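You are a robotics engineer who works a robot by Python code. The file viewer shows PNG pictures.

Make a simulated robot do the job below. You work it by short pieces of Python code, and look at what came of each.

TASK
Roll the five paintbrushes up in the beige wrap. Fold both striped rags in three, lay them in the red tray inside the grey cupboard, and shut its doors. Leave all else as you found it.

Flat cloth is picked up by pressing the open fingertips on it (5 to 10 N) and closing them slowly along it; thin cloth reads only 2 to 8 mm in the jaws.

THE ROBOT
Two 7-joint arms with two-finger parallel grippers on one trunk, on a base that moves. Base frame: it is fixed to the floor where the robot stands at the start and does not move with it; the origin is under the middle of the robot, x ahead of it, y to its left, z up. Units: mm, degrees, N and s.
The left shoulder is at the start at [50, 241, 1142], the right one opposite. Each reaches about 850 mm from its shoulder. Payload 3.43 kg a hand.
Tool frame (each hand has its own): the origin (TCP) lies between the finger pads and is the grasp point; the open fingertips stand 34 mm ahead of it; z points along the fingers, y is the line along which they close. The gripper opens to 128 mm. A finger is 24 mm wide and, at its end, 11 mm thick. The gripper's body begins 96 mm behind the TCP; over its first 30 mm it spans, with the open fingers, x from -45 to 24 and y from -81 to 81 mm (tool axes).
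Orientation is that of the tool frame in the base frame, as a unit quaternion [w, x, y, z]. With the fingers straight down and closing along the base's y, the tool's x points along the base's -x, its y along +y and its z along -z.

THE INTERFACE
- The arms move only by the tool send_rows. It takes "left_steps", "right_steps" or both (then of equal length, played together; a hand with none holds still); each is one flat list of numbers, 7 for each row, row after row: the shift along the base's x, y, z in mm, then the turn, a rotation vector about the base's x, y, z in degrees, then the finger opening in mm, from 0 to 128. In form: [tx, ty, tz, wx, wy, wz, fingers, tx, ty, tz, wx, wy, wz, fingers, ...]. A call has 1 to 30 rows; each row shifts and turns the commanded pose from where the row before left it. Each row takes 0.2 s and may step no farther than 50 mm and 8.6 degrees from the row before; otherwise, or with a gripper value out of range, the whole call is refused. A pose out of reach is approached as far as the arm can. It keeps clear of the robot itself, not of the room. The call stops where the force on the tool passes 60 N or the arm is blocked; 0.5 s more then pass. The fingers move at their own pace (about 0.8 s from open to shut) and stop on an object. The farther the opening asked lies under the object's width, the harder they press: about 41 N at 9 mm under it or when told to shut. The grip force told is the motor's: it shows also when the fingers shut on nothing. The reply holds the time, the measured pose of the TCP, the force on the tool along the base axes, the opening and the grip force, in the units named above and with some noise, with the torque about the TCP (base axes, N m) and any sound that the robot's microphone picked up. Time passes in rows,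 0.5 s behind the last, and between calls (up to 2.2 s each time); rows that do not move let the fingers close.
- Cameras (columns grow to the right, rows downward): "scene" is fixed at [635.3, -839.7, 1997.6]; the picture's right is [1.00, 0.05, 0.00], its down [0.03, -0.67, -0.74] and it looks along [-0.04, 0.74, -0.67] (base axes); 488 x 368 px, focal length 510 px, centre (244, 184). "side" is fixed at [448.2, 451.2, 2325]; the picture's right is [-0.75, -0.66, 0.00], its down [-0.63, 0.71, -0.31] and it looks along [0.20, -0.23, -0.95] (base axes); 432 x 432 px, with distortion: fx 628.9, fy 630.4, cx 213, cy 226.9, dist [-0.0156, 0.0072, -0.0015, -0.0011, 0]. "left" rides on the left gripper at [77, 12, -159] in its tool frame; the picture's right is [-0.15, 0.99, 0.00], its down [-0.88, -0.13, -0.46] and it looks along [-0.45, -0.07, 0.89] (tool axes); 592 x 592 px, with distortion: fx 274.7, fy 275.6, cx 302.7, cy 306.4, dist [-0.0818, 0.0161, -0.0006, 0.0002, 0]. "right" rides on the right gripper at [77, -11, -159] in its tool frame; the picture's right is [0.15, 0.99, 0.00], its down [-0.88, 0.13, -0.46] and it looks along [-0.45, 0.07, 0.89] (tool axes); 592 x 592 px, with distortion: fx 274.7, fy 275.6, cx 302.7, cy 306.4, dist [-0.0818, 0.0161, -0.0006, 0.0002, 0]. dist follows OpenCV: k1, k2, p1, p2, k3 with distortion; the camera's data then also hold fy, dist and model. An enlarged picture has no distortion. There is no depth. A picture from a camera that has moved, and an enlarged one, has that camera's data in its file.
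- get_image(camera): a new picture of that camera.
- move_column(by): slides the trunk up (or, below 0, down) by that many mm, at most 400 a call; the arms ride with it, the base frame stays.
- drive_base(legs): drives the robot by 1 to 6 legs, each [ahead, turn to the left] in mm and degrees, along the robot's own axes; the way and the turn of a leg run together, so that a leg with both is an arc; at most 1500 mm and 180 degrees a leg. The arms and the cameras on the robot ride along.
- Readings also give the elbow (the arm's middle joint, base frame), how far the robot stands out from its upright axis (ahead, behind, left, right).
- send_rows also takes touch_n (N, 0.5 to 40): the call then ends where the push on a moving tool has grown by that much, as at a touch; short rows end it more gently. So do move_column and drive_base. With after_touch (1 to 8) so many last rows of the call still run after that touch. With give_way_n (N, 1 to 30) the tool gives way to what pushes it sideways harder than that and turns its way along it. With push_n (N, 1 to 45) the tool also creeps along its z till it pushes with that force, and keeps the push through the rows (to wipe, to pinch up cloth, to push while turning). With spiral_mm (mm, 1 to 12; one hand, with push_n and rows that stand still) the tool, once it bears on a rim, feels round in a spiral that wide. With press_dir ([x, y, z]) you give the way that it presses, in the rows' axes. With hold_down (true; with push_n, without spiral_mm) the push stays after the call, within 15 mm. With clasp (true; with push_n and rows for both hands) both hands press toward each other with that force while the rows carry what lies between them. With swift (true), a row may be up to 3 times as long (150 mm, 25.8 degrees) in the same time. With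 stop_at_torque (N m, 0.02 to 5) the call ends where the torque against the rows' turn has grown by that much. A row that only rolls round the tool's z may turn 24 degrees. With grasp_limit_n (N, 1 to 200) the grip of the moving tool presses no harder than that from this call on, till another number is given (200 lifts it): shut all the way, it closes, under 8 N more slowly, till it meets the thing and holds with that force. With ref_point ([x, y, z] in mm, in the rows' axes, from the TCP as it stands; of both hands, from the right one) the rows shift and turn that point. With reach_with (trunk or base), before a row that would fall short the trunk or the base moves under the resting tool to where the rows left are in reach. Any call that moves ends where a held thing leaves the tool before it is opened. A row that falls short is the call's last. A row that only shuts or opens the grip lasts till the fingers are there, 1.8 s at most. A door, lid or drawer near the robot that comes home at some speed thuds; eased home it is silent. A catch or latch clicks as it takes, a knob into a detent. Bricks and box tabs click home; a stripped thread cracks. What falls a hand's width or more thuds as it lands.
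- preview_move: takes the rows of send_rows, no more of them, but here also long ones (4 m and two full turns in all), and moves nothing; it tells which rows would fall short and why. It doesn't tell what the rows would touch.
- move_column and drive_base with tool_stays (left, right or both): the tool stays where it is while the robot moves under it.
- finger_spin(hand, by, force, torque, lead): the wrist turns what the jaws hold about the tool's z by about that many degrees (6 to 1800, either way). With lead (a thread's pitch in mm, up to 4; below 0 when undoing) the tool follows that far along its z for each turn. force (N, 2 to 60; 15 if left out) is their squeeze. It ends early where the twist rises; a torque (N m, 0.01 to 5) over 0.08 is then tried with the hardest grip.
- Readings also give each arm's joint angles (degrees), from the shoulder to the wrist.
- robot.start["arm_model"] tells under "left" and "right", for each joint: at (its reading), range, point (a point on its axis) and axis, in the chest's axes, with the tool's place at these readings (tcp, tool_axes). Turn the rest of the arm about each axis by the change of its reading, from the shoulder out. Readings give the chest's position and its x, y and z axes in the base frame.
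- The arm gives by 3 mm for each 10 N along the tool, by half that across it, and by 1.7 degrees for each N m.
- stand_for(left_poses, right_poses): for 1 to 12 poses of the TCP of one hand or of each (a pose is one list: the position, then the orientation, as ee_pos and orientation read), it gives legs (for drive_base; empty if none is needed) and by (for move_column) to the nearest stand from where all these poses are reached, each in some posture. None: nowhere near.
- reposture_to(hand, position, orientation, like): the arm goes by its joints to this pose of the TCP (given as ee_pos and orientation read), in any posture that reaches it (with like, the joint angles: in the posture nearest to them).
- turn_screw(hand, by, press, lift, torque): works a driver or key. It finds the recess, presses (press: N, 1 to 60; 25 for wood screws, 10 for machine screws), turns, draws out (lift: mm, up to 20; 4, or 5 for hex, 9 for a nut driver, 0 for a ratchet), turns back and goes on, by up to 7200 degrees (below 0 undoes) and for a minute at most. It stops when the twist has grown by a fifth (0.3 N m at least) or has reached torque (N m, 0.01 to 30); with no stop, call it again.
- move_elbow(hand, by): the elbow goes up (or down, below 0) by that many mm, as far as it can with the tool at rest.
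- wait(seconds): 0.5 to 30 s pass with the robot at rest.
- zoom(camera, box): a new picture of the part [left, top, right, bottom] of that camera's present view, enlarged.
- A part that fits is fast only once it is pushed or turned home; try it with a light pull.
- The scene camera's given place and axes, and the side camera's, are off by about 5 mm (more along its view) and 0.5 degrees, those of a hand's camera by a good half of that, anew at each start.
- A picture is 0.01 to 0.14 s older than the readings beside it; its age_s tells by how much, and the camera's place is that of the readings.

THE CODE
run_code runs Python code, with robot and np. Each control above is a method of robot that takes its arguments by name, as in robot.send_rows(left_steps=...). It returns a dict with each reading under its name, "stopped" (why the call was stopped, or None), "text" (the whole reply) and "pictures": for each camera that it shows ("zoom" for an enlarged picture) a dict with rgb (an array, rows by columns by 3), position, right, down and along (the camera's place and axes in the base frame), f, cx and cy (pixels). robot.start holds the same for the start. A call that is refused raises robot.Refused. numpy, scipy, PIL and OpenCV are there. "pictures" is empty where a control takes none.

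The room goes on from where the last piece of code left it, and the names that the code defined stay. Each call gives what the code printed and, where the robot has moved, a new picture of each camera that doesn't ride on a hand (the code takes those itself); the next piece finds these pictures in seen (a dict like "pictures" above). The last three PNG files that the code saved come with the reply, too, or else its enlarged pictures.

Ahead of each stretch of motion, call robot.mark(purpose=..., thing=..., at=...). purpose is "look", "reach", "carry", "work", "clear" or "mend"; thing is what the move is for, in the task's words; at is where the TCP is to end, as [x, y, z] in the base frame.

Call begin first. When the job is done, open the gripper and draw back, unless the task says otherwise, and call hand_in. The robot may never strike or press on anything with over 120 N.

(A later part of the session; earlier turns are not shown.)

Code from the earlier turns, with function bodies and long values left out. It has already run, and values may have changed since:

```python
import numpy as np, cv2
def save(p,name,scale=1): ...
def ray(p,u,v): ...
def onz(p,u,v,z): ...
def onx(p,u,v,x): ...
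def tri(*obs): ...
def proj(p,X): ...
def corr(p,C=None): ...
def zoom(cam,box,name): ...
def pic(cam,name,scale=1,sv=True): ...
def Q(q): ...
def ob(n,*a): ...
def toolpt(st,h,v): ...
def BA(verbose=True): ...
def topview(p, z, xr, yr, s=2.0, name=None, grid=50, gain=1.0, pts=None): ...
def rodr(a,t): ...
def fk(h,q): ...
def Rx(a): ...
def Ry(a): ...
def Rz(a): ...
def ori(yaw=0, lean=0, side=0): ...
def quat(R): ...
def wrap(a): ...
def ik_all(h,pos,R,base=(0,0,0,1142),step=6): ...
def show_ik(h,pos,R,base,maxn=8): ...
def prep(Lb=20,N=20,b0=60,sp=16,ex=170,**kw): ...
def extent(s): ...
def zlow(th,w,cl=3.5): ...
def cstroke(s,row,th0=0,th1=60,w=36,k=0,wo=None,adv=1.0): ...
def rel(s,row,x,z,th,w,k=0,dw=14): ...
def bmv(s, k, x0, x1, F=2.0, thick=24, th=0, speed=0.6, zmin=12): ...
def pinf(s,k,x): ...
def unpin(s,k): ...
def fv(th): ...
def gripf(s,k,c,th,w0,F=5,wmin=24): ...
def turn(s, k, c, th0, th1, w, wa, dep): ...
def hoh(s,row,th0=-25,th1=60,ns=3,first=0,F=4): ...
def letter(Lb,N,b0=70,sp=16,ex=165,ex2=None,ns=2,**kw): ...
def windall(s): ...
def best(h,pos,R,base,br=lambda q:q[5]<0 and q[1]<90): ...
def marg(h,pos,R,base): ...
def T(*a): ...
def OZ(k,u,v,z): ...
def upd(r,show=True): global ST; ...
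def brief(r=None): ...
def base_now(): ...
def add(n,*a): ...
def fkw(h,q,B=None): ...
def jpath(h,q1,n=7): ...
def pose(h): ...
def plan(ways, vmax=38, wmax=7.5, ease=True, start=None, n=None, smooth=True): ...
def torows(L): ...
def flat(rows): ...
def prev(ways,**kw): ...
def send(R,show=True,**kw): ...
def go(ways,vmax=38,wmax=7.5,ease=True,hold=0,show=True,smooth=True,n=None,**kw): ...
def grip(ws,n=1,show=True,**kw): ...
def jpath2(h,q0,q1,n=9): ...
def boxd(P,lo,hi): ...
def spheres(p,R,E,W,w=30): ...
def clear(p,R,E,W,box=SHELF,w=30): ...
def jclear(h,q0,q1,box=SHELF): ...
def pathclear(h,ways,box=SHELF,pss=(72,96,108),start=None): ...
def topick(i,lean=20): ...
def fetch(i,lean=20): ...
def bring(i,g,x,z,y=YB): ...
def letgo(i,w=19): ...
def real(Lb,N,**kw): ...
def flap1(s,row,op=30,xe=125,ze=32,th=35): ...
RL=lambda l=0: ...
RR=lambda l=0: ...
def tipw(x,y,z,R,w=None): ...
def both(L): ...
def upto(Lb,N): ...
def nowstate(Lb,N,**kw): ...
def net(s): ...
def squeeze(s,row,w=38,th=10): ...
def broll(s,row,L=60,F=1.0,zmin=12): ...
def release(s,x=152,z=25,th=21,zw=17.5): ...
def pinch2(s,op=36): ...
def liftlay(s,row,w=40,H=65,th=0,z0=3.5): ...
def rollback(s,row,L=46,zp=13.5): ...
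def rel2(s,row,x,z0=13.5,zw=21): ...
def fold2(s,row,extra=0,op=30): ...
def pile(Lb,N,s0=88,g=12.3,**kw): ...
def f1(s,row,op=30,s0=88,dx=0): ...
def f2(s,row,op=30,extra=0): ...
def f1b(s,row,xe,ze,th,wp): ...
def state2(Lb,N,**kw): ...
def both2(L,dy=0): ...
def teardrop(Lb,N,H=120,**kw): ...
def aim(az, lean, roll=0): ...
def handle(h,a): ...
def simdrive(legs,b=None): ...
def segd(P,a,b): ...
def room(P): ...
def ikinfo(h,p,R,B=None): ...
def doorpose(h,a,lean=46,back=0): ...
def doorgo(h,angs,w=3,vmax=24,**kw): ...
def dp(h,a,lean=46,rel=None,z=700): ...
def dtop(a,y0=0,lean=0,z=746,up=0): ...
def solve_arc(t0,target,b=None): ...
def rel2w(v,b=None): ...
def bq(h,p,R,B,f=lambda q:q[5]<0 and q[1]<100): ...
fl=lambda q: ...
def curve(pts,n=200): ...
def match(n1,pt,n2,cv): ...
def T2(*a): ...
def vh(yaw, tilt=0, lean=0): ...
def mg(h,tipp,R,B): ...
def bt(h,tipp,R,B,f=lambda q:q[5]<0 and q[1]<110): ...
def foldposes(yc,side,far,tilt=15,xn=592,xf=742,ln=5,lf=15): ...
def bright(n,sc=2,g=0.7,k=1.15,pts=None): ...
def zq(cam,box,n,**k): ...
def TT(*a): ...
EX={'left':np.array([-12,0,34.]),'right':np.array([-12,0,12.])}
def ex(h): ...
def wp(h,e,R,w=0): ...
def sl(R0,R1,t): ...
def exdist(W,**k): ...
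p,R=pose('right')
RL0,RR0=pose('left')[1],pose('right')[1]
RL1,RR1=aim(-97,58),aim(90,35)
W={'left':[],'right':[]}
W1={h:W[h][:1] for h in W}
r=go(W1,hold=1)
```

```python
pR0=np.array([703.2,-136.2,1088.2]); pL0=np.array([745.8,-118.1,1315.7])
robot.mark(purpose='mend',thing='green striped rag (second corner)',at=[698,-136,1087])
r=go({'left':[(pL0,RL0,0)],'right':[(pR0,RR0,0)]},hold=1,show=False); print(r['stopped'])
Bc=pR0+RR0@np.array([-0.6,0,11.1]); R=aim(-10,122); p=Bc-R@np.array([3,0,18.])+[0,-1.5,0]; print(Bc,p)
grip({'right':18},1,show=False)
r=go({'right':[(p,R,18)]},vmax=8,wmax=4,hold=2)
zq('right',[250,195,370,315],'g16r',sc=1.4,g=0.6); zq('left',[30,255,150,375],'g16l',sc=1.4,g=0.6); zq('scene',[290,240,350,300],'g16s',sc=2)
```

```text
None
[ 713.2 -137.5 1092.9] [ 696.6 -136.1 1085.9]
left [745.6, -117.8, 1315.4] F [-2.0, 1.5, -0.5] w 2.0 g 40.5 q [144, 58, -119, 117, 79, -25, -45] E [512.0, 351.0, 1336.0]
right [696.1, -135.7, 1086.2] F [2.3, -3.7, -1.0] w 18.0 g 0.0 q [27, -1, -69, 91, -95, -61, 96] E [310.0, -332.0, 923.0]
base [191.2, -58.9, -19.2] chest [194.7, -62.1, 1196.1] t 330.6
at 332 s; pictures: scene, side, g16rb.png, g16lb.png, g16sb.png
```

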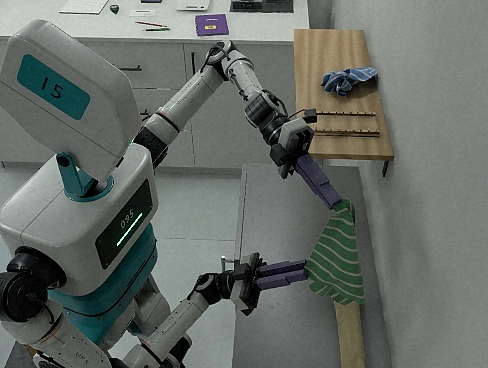

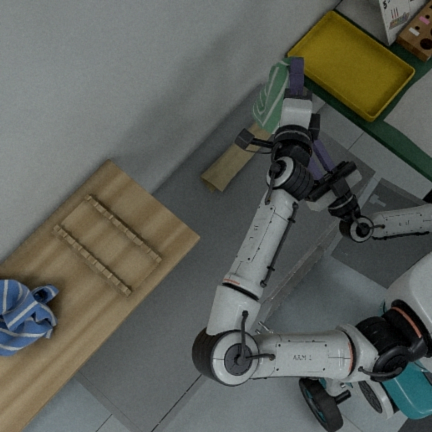

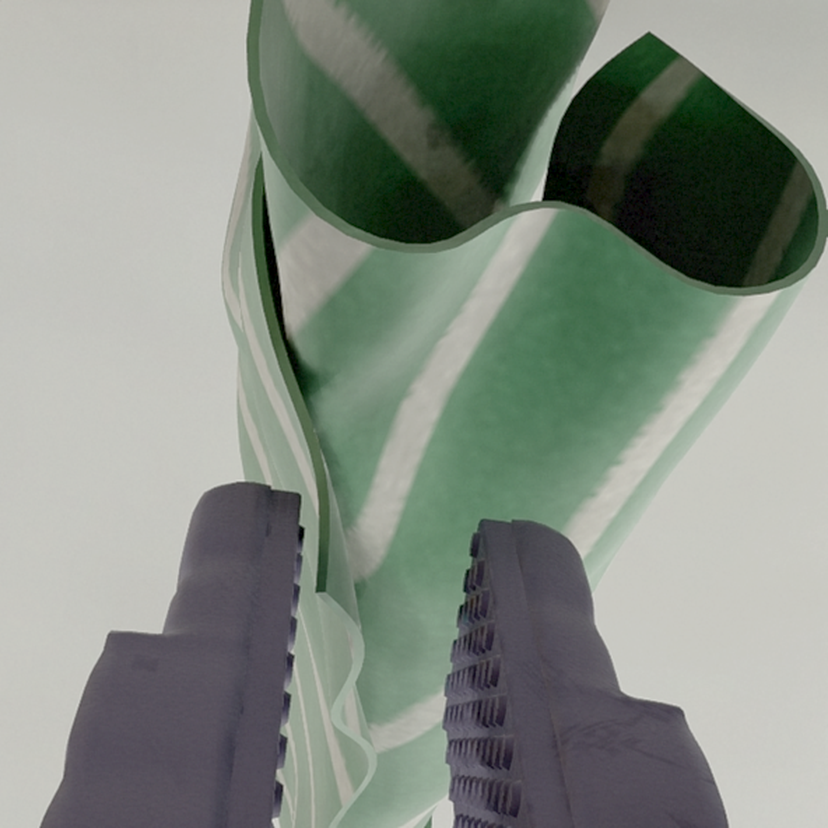

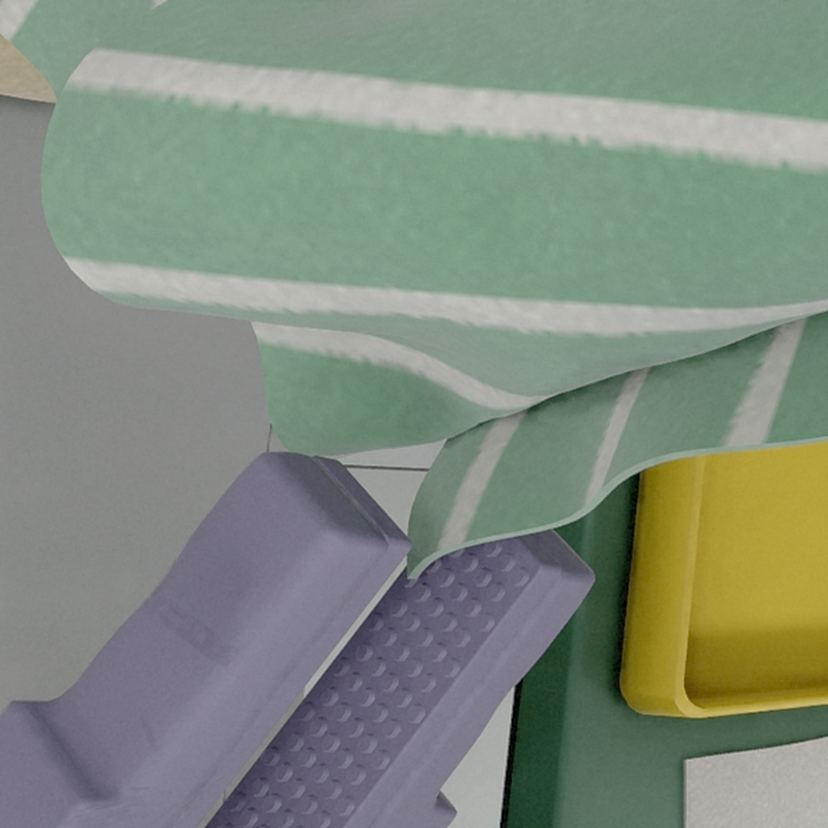

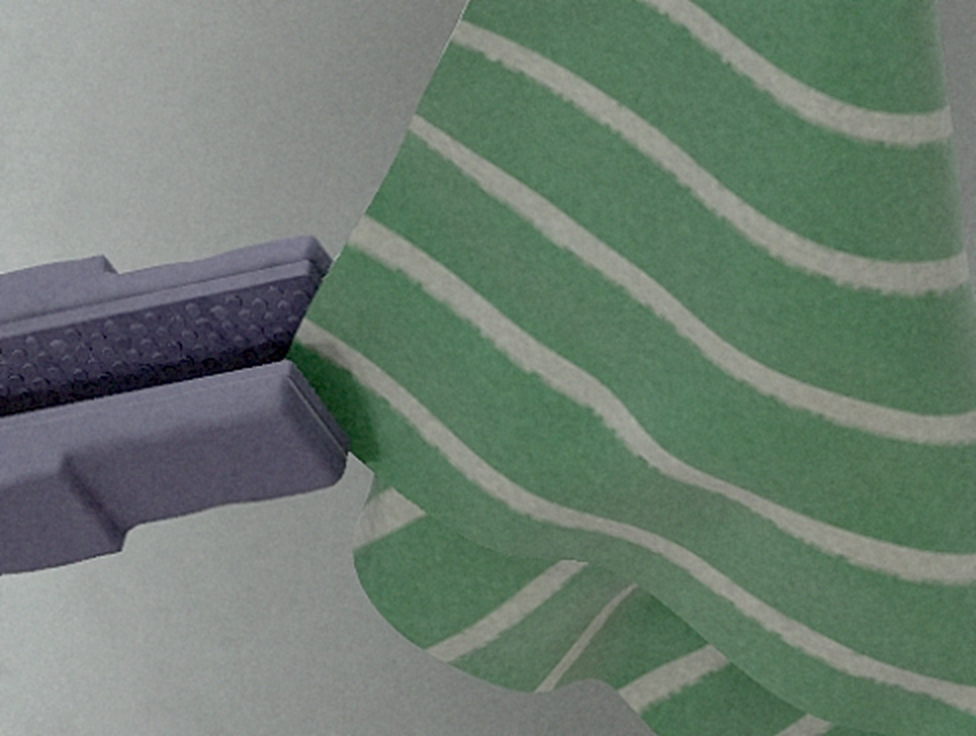

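```python
p,R=pose('right')
for nm,a,b in [('B',(412,580),(322,592)),('s8',(452,546),(352,630)),('edge/pleat',(448,438),(315,410))]:
    X,e=TT(('g16l',*a,1.4),('g16r',*b,1.4)); print(nm,X,e,np.round(R.T@(X-p),1))
X,e=TT(('g16l',452,546,1.4),('g16s',300,324,2)); print('s8',X,e,np.round(R.T@(X-p),1))
```

```text
B [ 713.3 -145.8 1088.6] [0.1, 0.1] [ 7.8 -7.  17.1]
s8 [ 718.8 -142.6 1100.9] [0.0, 0.0] [-0.1 -2.9 27.8]
edge/pleat [ 735.2 -151.6 1086.3] [1.0, 1.0] [21.7 -9.  35.1]
s8 [ 718.9 -136.9 1108.7] [0.1, 0.1] [-7.1  2.8 31.1]
at 332 s; pictures: none, as the robot has not moved
```

```python
d=R@np.array([3,-5,0.])
r=send({'right':[list(d)+[0,0,0,18],[0,0,0,0,0,0,0]]})
zq('right',[250,195,370,315],'g17r',sc=1.4,g=0.6); zq('left',[30,255,150,375],'g17l',sc=1.4,g=0.6)
```

```text
left [745.7, -117.6, 1315.4] F [-1.8, 1.8, -0.6] w 2.0 g 41.0 q [144, 58, -119, 117, 79, -25, -45] E [512.0, 351.0, 1336.0]
right [697.7, -141.6, 1083.0] F [0.2, -2.9, -0.4] w 1.7 g 41.3 q [27, 0, -69, 90, -96, -61, 97] E [310.0, -337.0, 924.0]
base [191.2, -58.9, -19.2] chest [194.8, -62.0, 1196.1] t 333.1
at 334 s; pictures: scene, side, g17rb.png, g17lb.png
```

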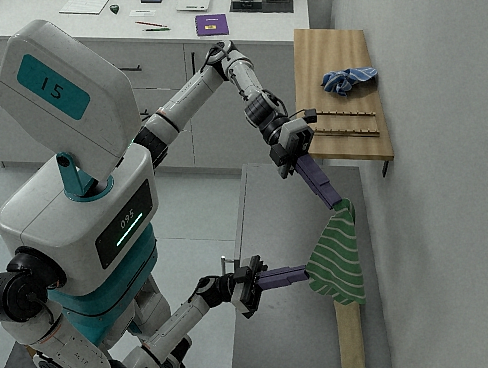

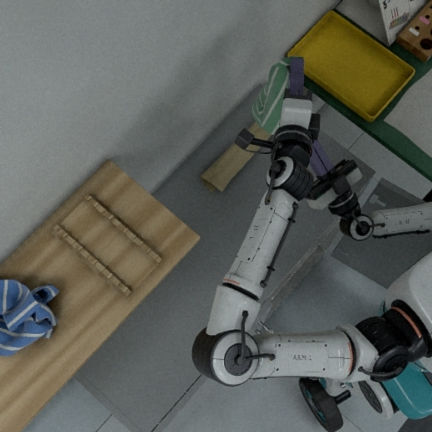

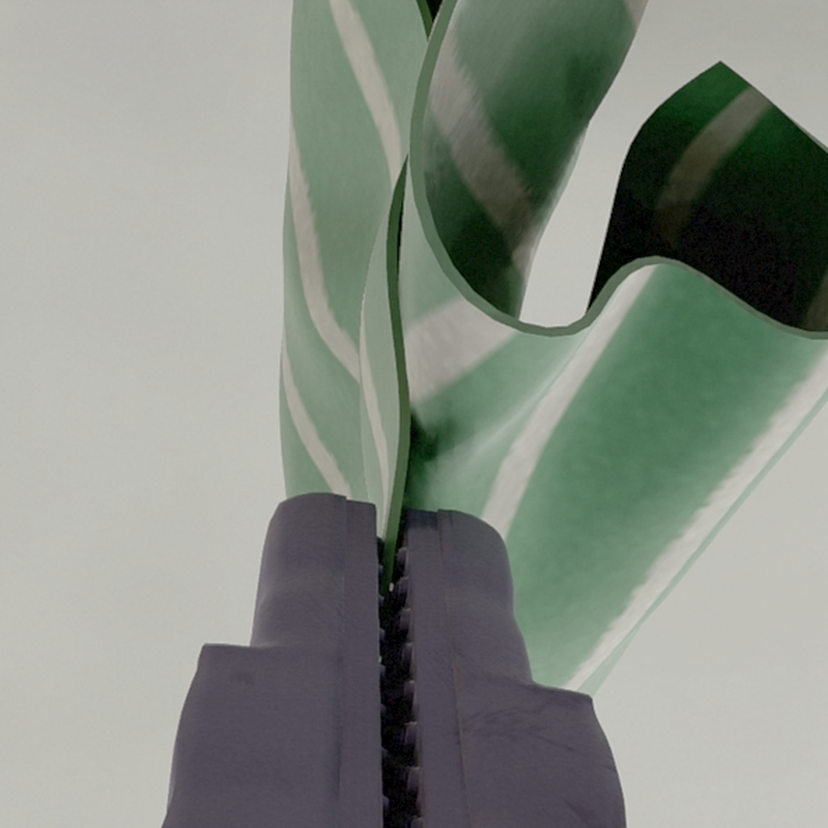

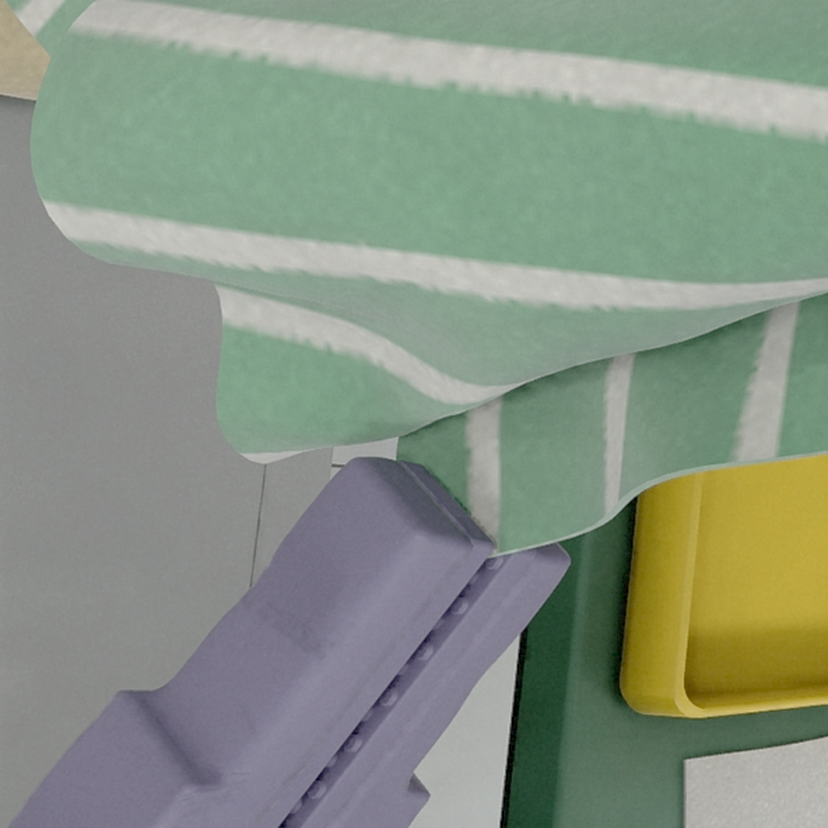

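```python
EX['right']=np.array([-12,0,32.])
RL0,RR0=pose('left')[1],pose('right')[1]; RL1,RR1=aim(-97,58),aim(90,40)
W={'left':[],'right':[]}
for t,c,d,L in [(0.3,(720,-172,1190),(0.12,0.5,0.86),192),(0.67,(680,-190,1155),(0.05,0.87,0.49),190),(1,(625,-198,1120),(0,1,0),192)]:
    d=np.array(d,float); d/=np.linalg.norm(d); c=np.array(c,float)
    W['left'].append(wp('left',c+d*L/2,sl(RL0,RL1,t))); W['right'].append(wp('right',c-d*L/2,sl(RR0,RR1,t)))
W1={h:W[h][:1] for h in W}; print(exdist(W1))
robot.mark(purpose='work',thing='green striped rag',at=[625,-320,1130])
r=go(W1,hold=1); print(r['stopped'])
zq('right',[200,120,420,340],'g18r',sc=1.4); zq('left',[0,120,300,420],'g18l',sc=1.4)
```

```text
[201.0, 197.0, 191.0, 188.0, 187.0, 190.0, 192.0]
left [726.3, -89.7, 1282.7] F [-1.0, 0.6, -0.9] w 2.0 g 41.0 q [142, 62, -115, 115, 111, -36, -57] E [507.0, 367.0, 1318.0]
right [681.6, -233.3, 1091.0] F [1.6, -3.1, -0.8] w 1.7 g 41.1 q [40, 39, -64, 121, -38, -29, 70] E [262.0, -533.0, 1010.0]
base [191.2, -58.9, -19.2] chest [194.7, -62.1, 1197.5] t 335.6
None
at 336 s; pictures: scene, side, g18rb.png, g18lb.png
```

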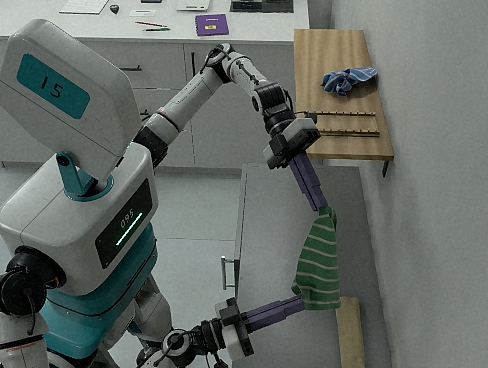

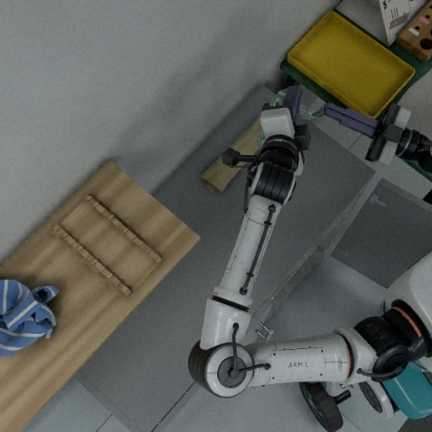

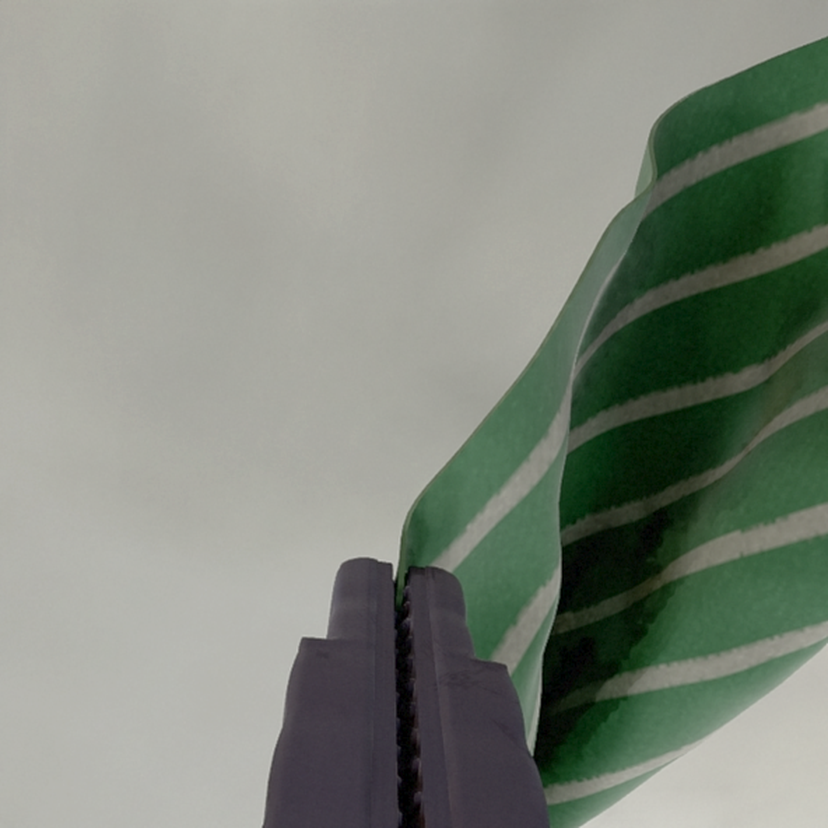

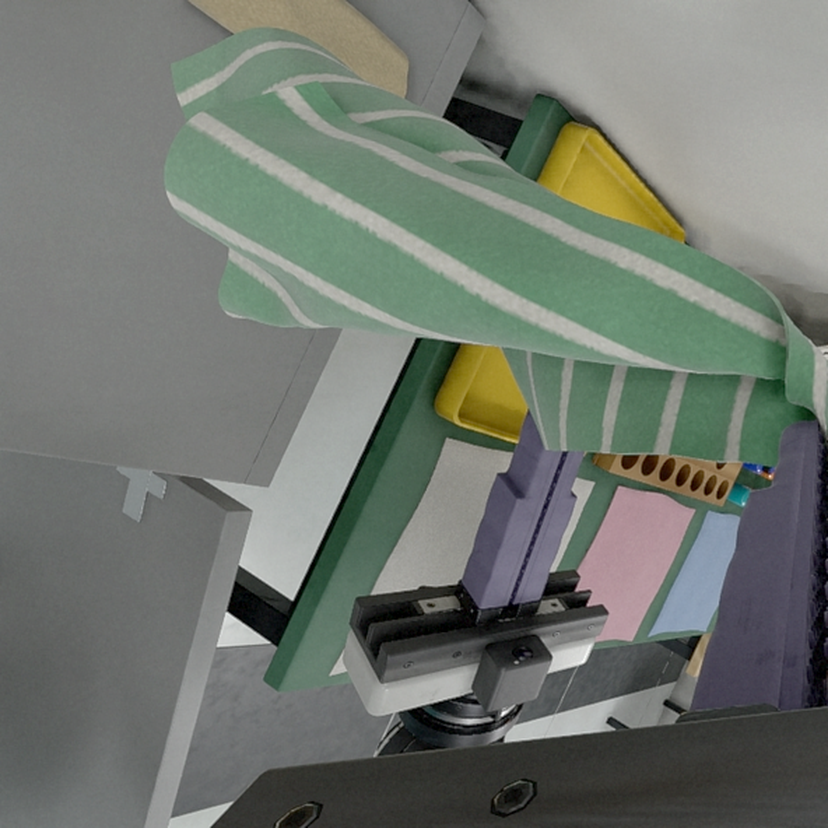

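```python
W1={h:W[h][1:] for h in W}; print(exdist(W1))
r=go(W1,hold=2); print(r['stopped'])
zq('side',[300,80,420,200],'g19d'); pic('left','g19l',1.3); pic('right','g19r',1.3)
```

```text
[192.0, 192.0, 191.0, 191.0, 192.0, 192.0, 191.0, 190.0, 189.0, 188.0, 189.0, 190.0, 191.0, 192.0]
left [629.4, -67.1, 1127.6] F [-2.1, 2.1, 0.8] w 2.0 g 40.9 q [124, 73, -117, 121, 141, -44, -50] E [506.0, 393.0, 1250.0]
right [624.7, -323.8, 1137.3] F [1.9, 0.0, -2.5] w 1.7 g 40.9 q [124, 33, -125, 75, -19, 77, 97] E [330.0, -527.0, 1338.0]
base [191.2, -58.9, -19.2] chest [194.7, -62.2, 1197.0] t 341.7
None
at 343 s; pictures: scene, side, g19db.png, g19l.png, g19r.png
```

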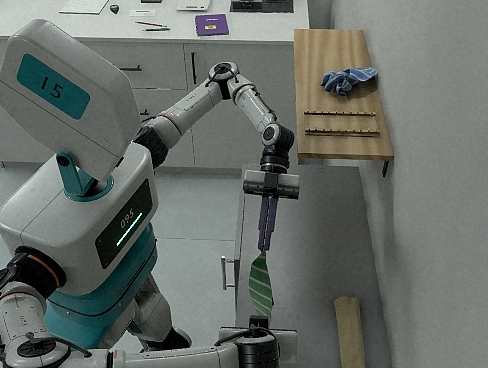

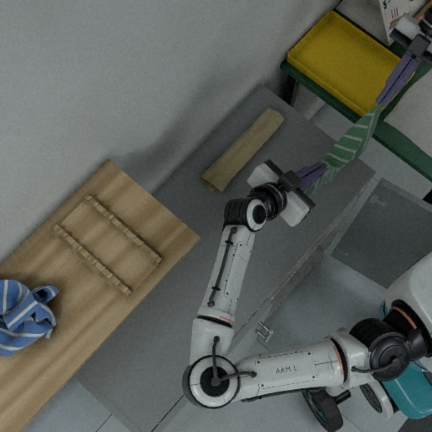

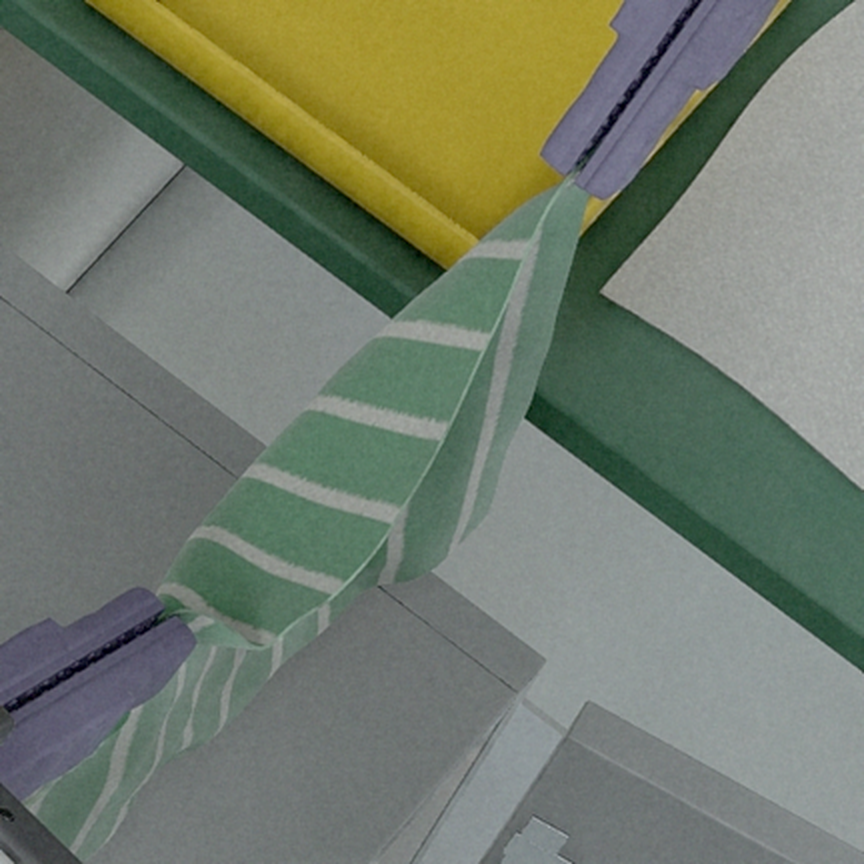

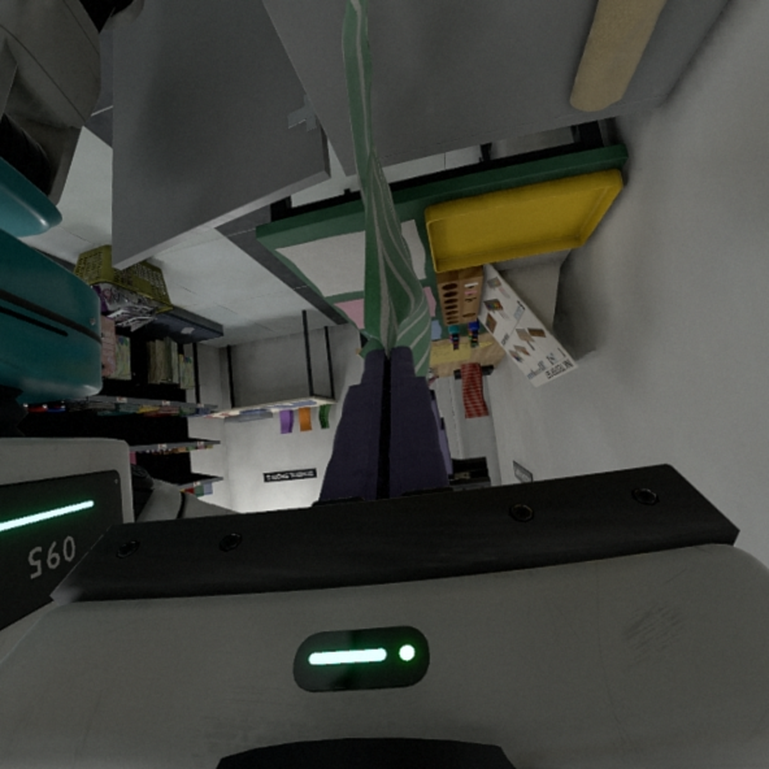

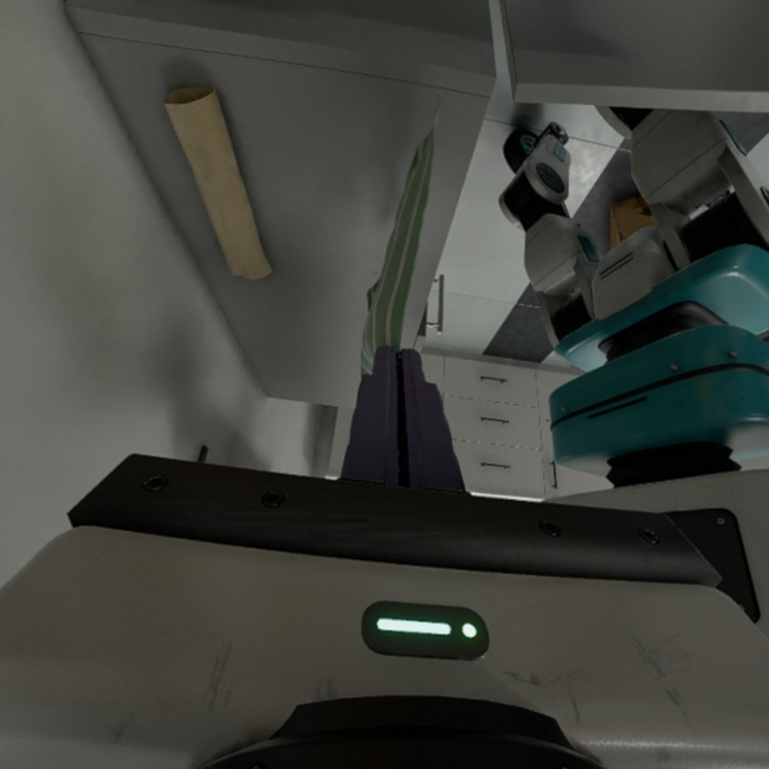

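```python
zq('right',[270,50,400,180],'g20r',sc=1.2); zq('side',[290,130,390,230],'g20d'); zq('left',[200,0,360,160],'g20l',sc=1.2)
print(ex('left'),ex('right'))
```

```text
[ 625.4 -102.  1119.6] [ 624.6 -294.1 1120.4]
at 344 s; pictures: g20rb.png, g20db.png, g20lb.png
```

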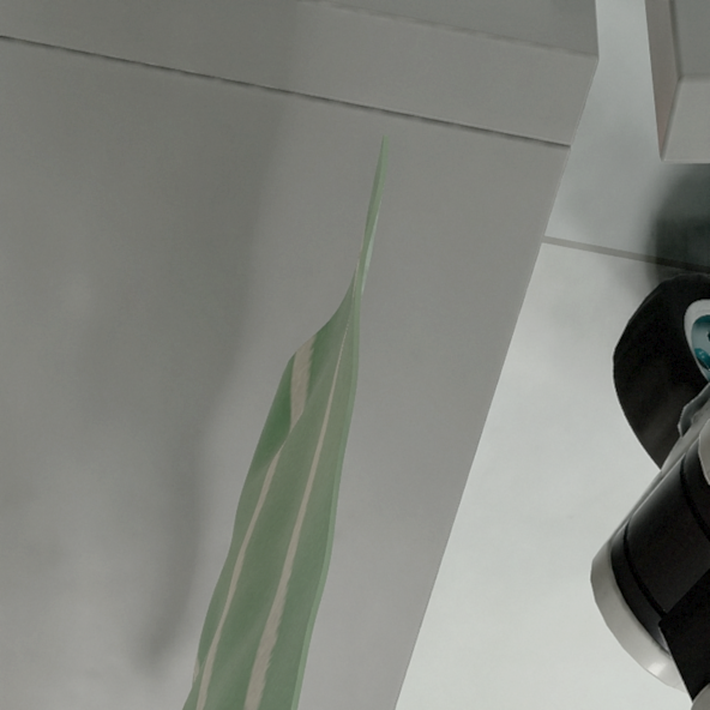

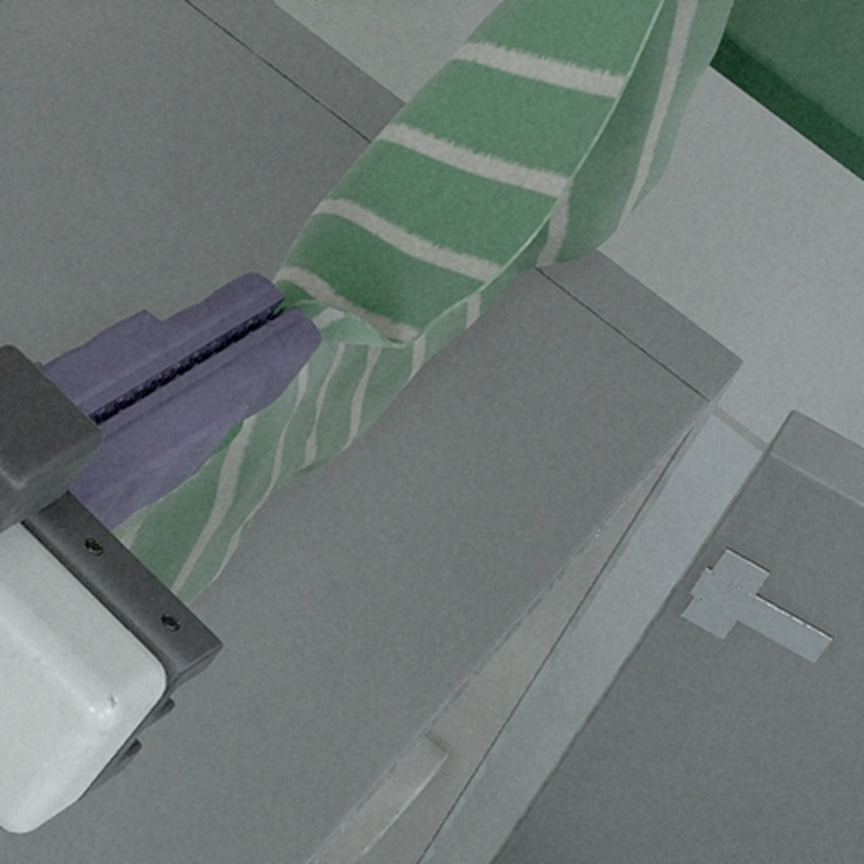

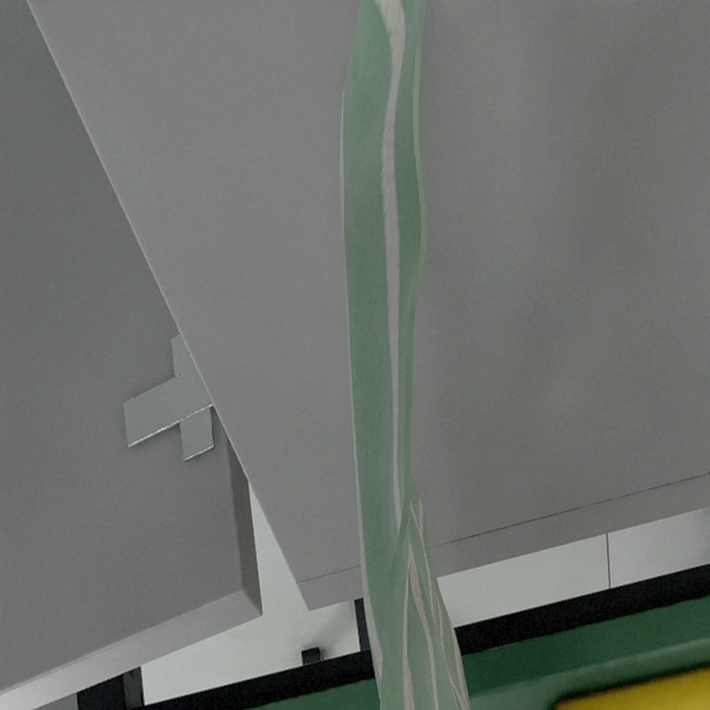

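```python
print('C',TT(('g20r',385,136,1.2),('g20d',620,232,2)))
for (u,v) in [(415,338),(497,272),(563,187),(622,87)]:
    print(np.round(OZ('g20d',u/2,v/2,1113),1))
print(np.round(OZ('g20d',283/2,305/2,1120),1))
for ln,bk in [(40,0),(40,10),(35,15),(30,15),(40,20)]:
    Rr=Ry(-bk)@aim(90,ln)
    print(ln,bk,np.round(Rr[:,2],2),[bq('right',wp('right',(785,-296,832),Rr)[0],Rr,(191,-59,hd,1197),lambda q:q[5]>0) for hd in (-19.2,-12)])
```

```text
C (array([ 608.4, -316.5,  835.9]), [0.0, 0.0])
[ 598.5 -117.5 1113. ]
[ 594.3 -144.7 1113. ]
[ 596.2 -173.6 1113. ]
[ 601.8 -204.9 1113. ]
[ 627.   -99.7 1120. ]
40 0 [ 0.   0.6 -0.8] [None, None]
40 10 [ 0.1  0.6 -0.8] [None, (9, [78, 1, 133, 11, 90, 81, 54], [479, -386, 1117])]
35 15 [ 0.2  0.6 -0.8] [None, (39, [61, 20, -50, 42, -93, 75, 81], [431, -450, 1065])]
30 15 [ 0.2  0.5 -0.8] [(25, [65, 3, -38, 27, -113, 78, 76], [430, -401, 1081]), (46, [67, 25, -70, 49, -83, 67, 88], [430, -471, 1090])]
40 20 [ 0.3  0.6 -0.7] [None, (40, [57, 20, -43, 42, -92, 74, 73], [419, -452, 1047])]
at 344 s; pictures: none, as the robot has not moved
```

```python
fR=lambda q:q[5]>0 and q[1]<110; fL=lambda q:q[5]<0 and q[1]<110
for B in [(191,-59,-10,1197),(191,-59,-5,1197),(191,-59,-5,1120),(191,-59,-10,1120),(230,-62,-5,1197),(230,-64,-10,1197)]:
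    print(B)
    for bk in (0,8):
        Rr=Ry(-bk)@aim(90,36); Rl=aim(-92,60)
        print('   ',bk,bq('right',wp('right',(785,-296,830),Rr)[0],Rr,B,fR),bq('left',wp('left',(785,-99,830),Rl)[0],Rl,B,fL))
    Rr=aim(90,36); Rl=aim(-97,60)
    print('    start',bq('right',wp('right',(552,-296,1030),Rr)[0],Rr,B,fR),bq('left',wp('left',(552,-99,1030),Rl)[0],Rl,B,fL))
print('folds')
def mg2(h,tipp,R,B):
    p=np.array(tipp,float)-34*R[:,2]
    s=[x for x in ik_all(h,p,R,B) if (x['q'][5]<0)==(h=='left') and x['q'][1]<110 and x['E'][2]>870]
    return int(max(x['m'] for x in s)) if s else -99
for xb,yb in [(191,-59),(230,-62)]:
  for far in ('left','right'):
    print(xb,far,[(hd,[min(mg2(h,p,R,(xb,yb,hd,1197)) for h,p,R in foldposes(-195,s,far)) for s in (1,-1)]) for hd in (-27,-23,-19,-15,-11,-7)])
```

```text
(191, -59, -10, 1197)
    0 None (49, [49, 27, -53, 52, 114, -64, -87], [524, 256, 1022])
    8 (26, [61, 11, -21, 29, -120, 88, 76], [462, -404, 1067]) (49, [49, 27, -53, 52, 114, -64, -87], [524, 256, 1022])
    start (35, [88, 67, -79, 108, -58, 79, 121], [289, -602, 1195]) (16, [20, 23, -8, 128, 85, -94, -32], [419, 264, 935])
(191, -59, -5, 1197)
    0 (17, [81, 3, 128, 19, 89, 87, 59], [519, -361, 1135]) (39, [53, 17, -52, 41, 111, -68, -91], [516, 231, 1026])
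    8 (41, [67, 32, -72, 43, -70, 72, 83], [461, -472, 1097]) (39, [53, 17, -52, 41, 111, -68, -91], [516, 231, 1026])
    start (31, [69, 73, -57, 113, -61, 83, 124], [296, -604, 1169]) (20, [25, 20, -14, 123, 84, -94, -34], [412, 265, 940])
(191, -59, -5, 1120)
    0 (33, [84, 28, -95, 36, -50, 81, 87], [488, -457, 1087]) (47, [58, 24, -56, 56, 114, -66, -78], [522, 268, 976])
    8 (45, [84, 37, -95, 52, -52, 69, 88], [462, -496, 1090]) (47, [58, 24, -56, 56, 114, -66, -78], [522, 268, 976])
    start (34, [126, 72, -111, 109, -44, 81, 122], [290, -600, 1182]) (20, [40, 25, -17, 124, 93, -91, -21], [470, 283, 915])
(191, -59, -10, 1120)
    0 None (49, [53, 32, -51, 64, 112, -65, -75], [528, 282, 967])
    8 (39, [82, 26, -89, 41, -56, 74, 85], [458, -471, 1078]) (49, [53, 32, -51, 64, 112, -65, -75], [528, 282, 967])
    start (34, [125, 63, -112, 104, -41, 78, 117], [282, -592, 1205]) (15, [35, 24, -8, 128, 92, -97, -19], [480, 258, 898])
(230, -62, -5, 1197)
    0 (46, [78, 35, -101, 49, -48, 69, 86], [502, -490, 1139]) (48, [48, 26, -56, 59, 113, -61, -84], [530, 274, 1013])
    8 (53, [74, 42, -93, 61, -56, 60, 87], [475, -519, 1130]) (48, [48, 26, -56, 59, 113, -61, -84], [530, 274, 1013])
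    start (22, [36, 70, -18, 121, -66, 92, 131], [315, -601, 1116]) (12, [19, 15, -10, 132, 81, -99, -31], [424, 243, 920])
(230, -64, -10, 1197)
    0 (35, [72, 24, -82, 38, -64, 77, 86], [492, -464, 1109]) (53, [42, 33, -50, 67, 111, -60, -81], [535, 285, 1006])
    8 (51, [76, 32, -95, 53, -54, 63, 84], [472, -502, 1128]) (53, [42, 33, -50, 67, 111, -60, -81], [535, 285, 1006])
    start (26, [60, 68, -46, 117, -64, 87, 129], [307, -608, 1143]) (7, [14, 12, -1, 136, 80, -106, -30], [425, 212, 908])
folds
191 left [(-27, [11, 13]), (-23, [15, 18]), (-19, [15, 10]), (-15, [7, -99]), (-11, [-99, -99]), (-7, [-99, -99])]
191 right [(-27, [-99, -99]), (-23, [0, 4]), (-19, [7, 11]), (-15, [13, 9]), (-11, [7, 3]), (-7, [2, -99])]
230 left [(-27, [14, 16]), (-23, [18, 19]), (-19, [18, 14]), (-15, [12, 7]), (-11, [5, -99]), (-7, [-99, -99])]
230 right [(-27, [1, 5]), (-23, [7, 10]), (-19, [13, 15]), (-15, [13, 10]), (-11, [8, 5]), (-7, [3, -99])]
at 344 s; pictures: none, as the robot has not moved
```

```python
RL1,RR1=aim(-98,62),aim(90,36)
yl,yr=-98.5,-296
W={'left':[wp('left',(x,yl,z),RL1) for x,z in [(562,1112),(549,1065),(552,1012)]],'right':[wp('right',(x,yr,z),RR1) for x,z in [(562,1112),(549,1065),(552,1012)]]}
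arc=[(620,1003,0.1),(690,965,0.35),(745,902,0.7),(772,855,0.95),(783,832,1)]
RR2=Ry(-18)@aim(90,28); RL2=aim(-96,60)
Wa={'left':[wp('left',(x,yl,z),sl(RL1,RL2,t)) for x,z,t in arc],'right':[wp('right',(x,yr,z),sl(RR1,RR2,t)) for x,z,t in arc]}
prev(W); prev({h:W[h]+Wa[h] for h in W})
```

```text
preview 6 rows: every row is in reach
preview 14 rows: every row is in reach
at 344 s; pictures: scene, side
```

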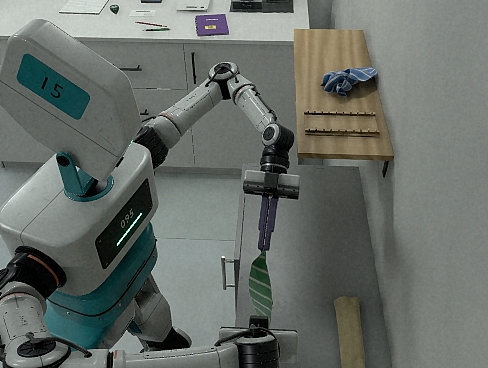

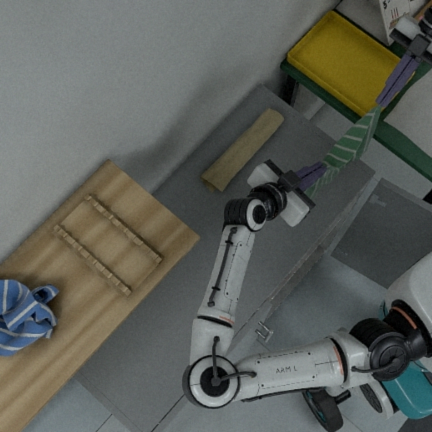

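```python
print([np.round(OZ('g20d',u/2,v/2,797)) for u,v in [(793,410),(770,452),(742,360),(713,400)]])
yl,yr=-83.5,-281
W={'left':[wp('left',(x,yl,z),RL1) for x,z in [(562,1112),(549,1065),(553,1012)]],'right':[wp('right',(x,yr,z),RR1) for x,z in [(562,1112),(549,1065),(553,1012)]]}
robot.mark(purpose='carry',thing='green striped rag',at=[783,-300,850])
r=go(W,vmax=24); print(r['stopped'])
pic('right','g21r',1.3); zq('side',[300,110,430,240],'g21d')
```

```text
[array([ 537., -324.,  797.]), array([ 534., -308.,  797.]), array([ 558., -327.,  797.]), array([ 557., -311.,  797.])]
left [558.5, -48.3, 1016.9] F [-1.6, 1.1, 0.6] w 2.0 g 41.5 q [108, 84, -125, 134, 137, -31, -68] E [467.0, 423.0, 1200.0]
right [552.7, -309.0, 1030.5] F [-0.4, -0.6, 0.6] w 1.7 g 41.1 q [120, 45, -126, 102, -35, 60, 104] E [290.0, -570.0, 1301.0]
base [191.2, -58.9, -19.2] chest [194.7, -62.0, 1196.3] t 346.1
None
at 347 s; pictures: scene, side, g21r.png, g21db.png
```

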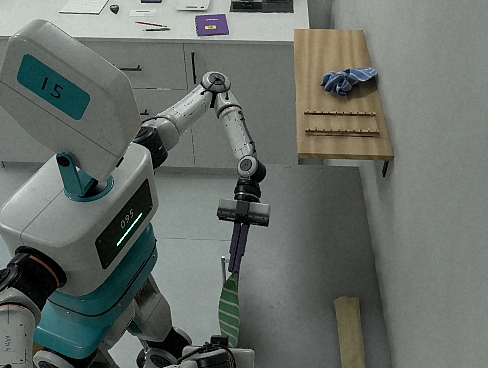

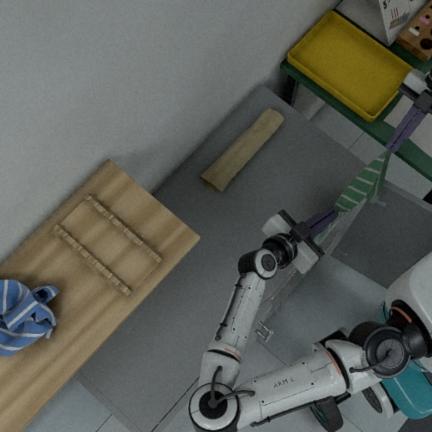

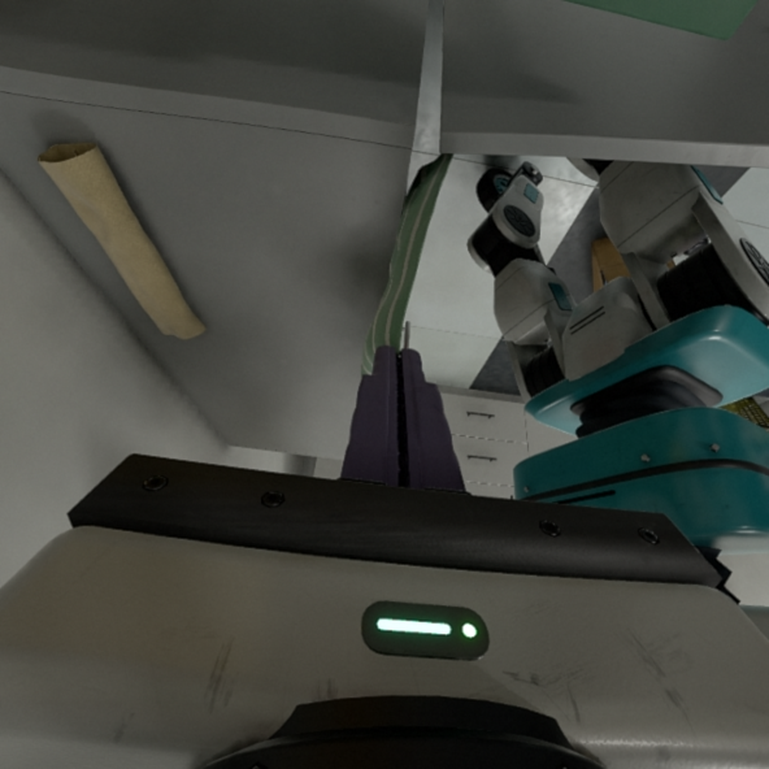

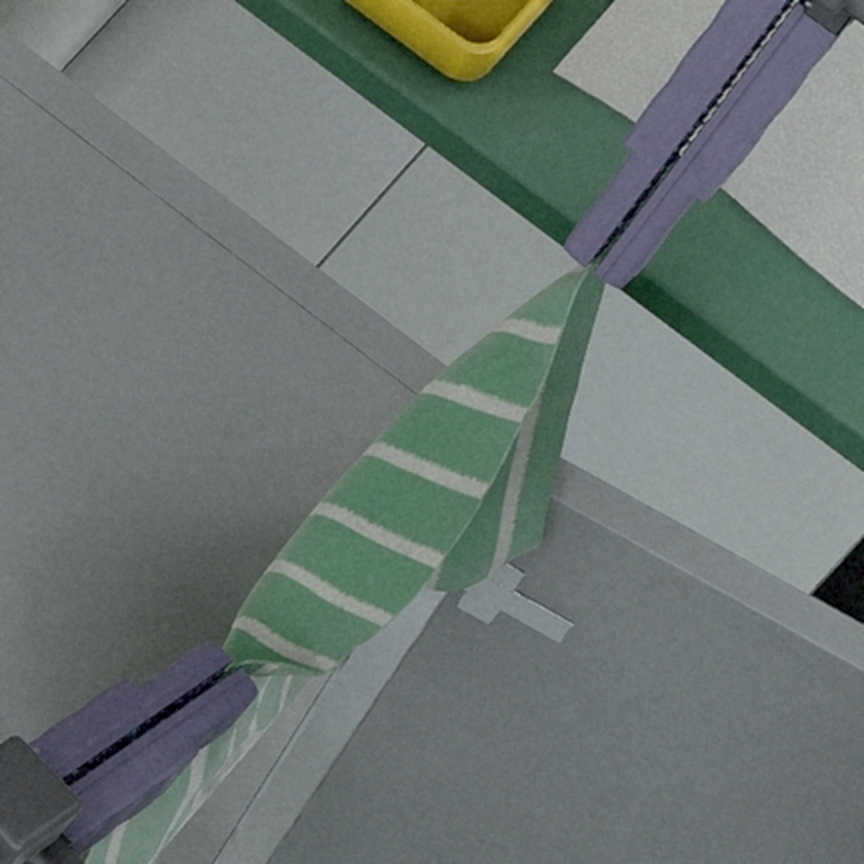

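```python
zq('side',[318,190,362,234],'g22d'); zq('scene',[208,255,258,305],'g22s'); zq('left',[250,210,350,310],'g22l',sc=1.4)
```

```text
at 347 s; pictures: g22db.png, g22sb.png, g22lb.png
```

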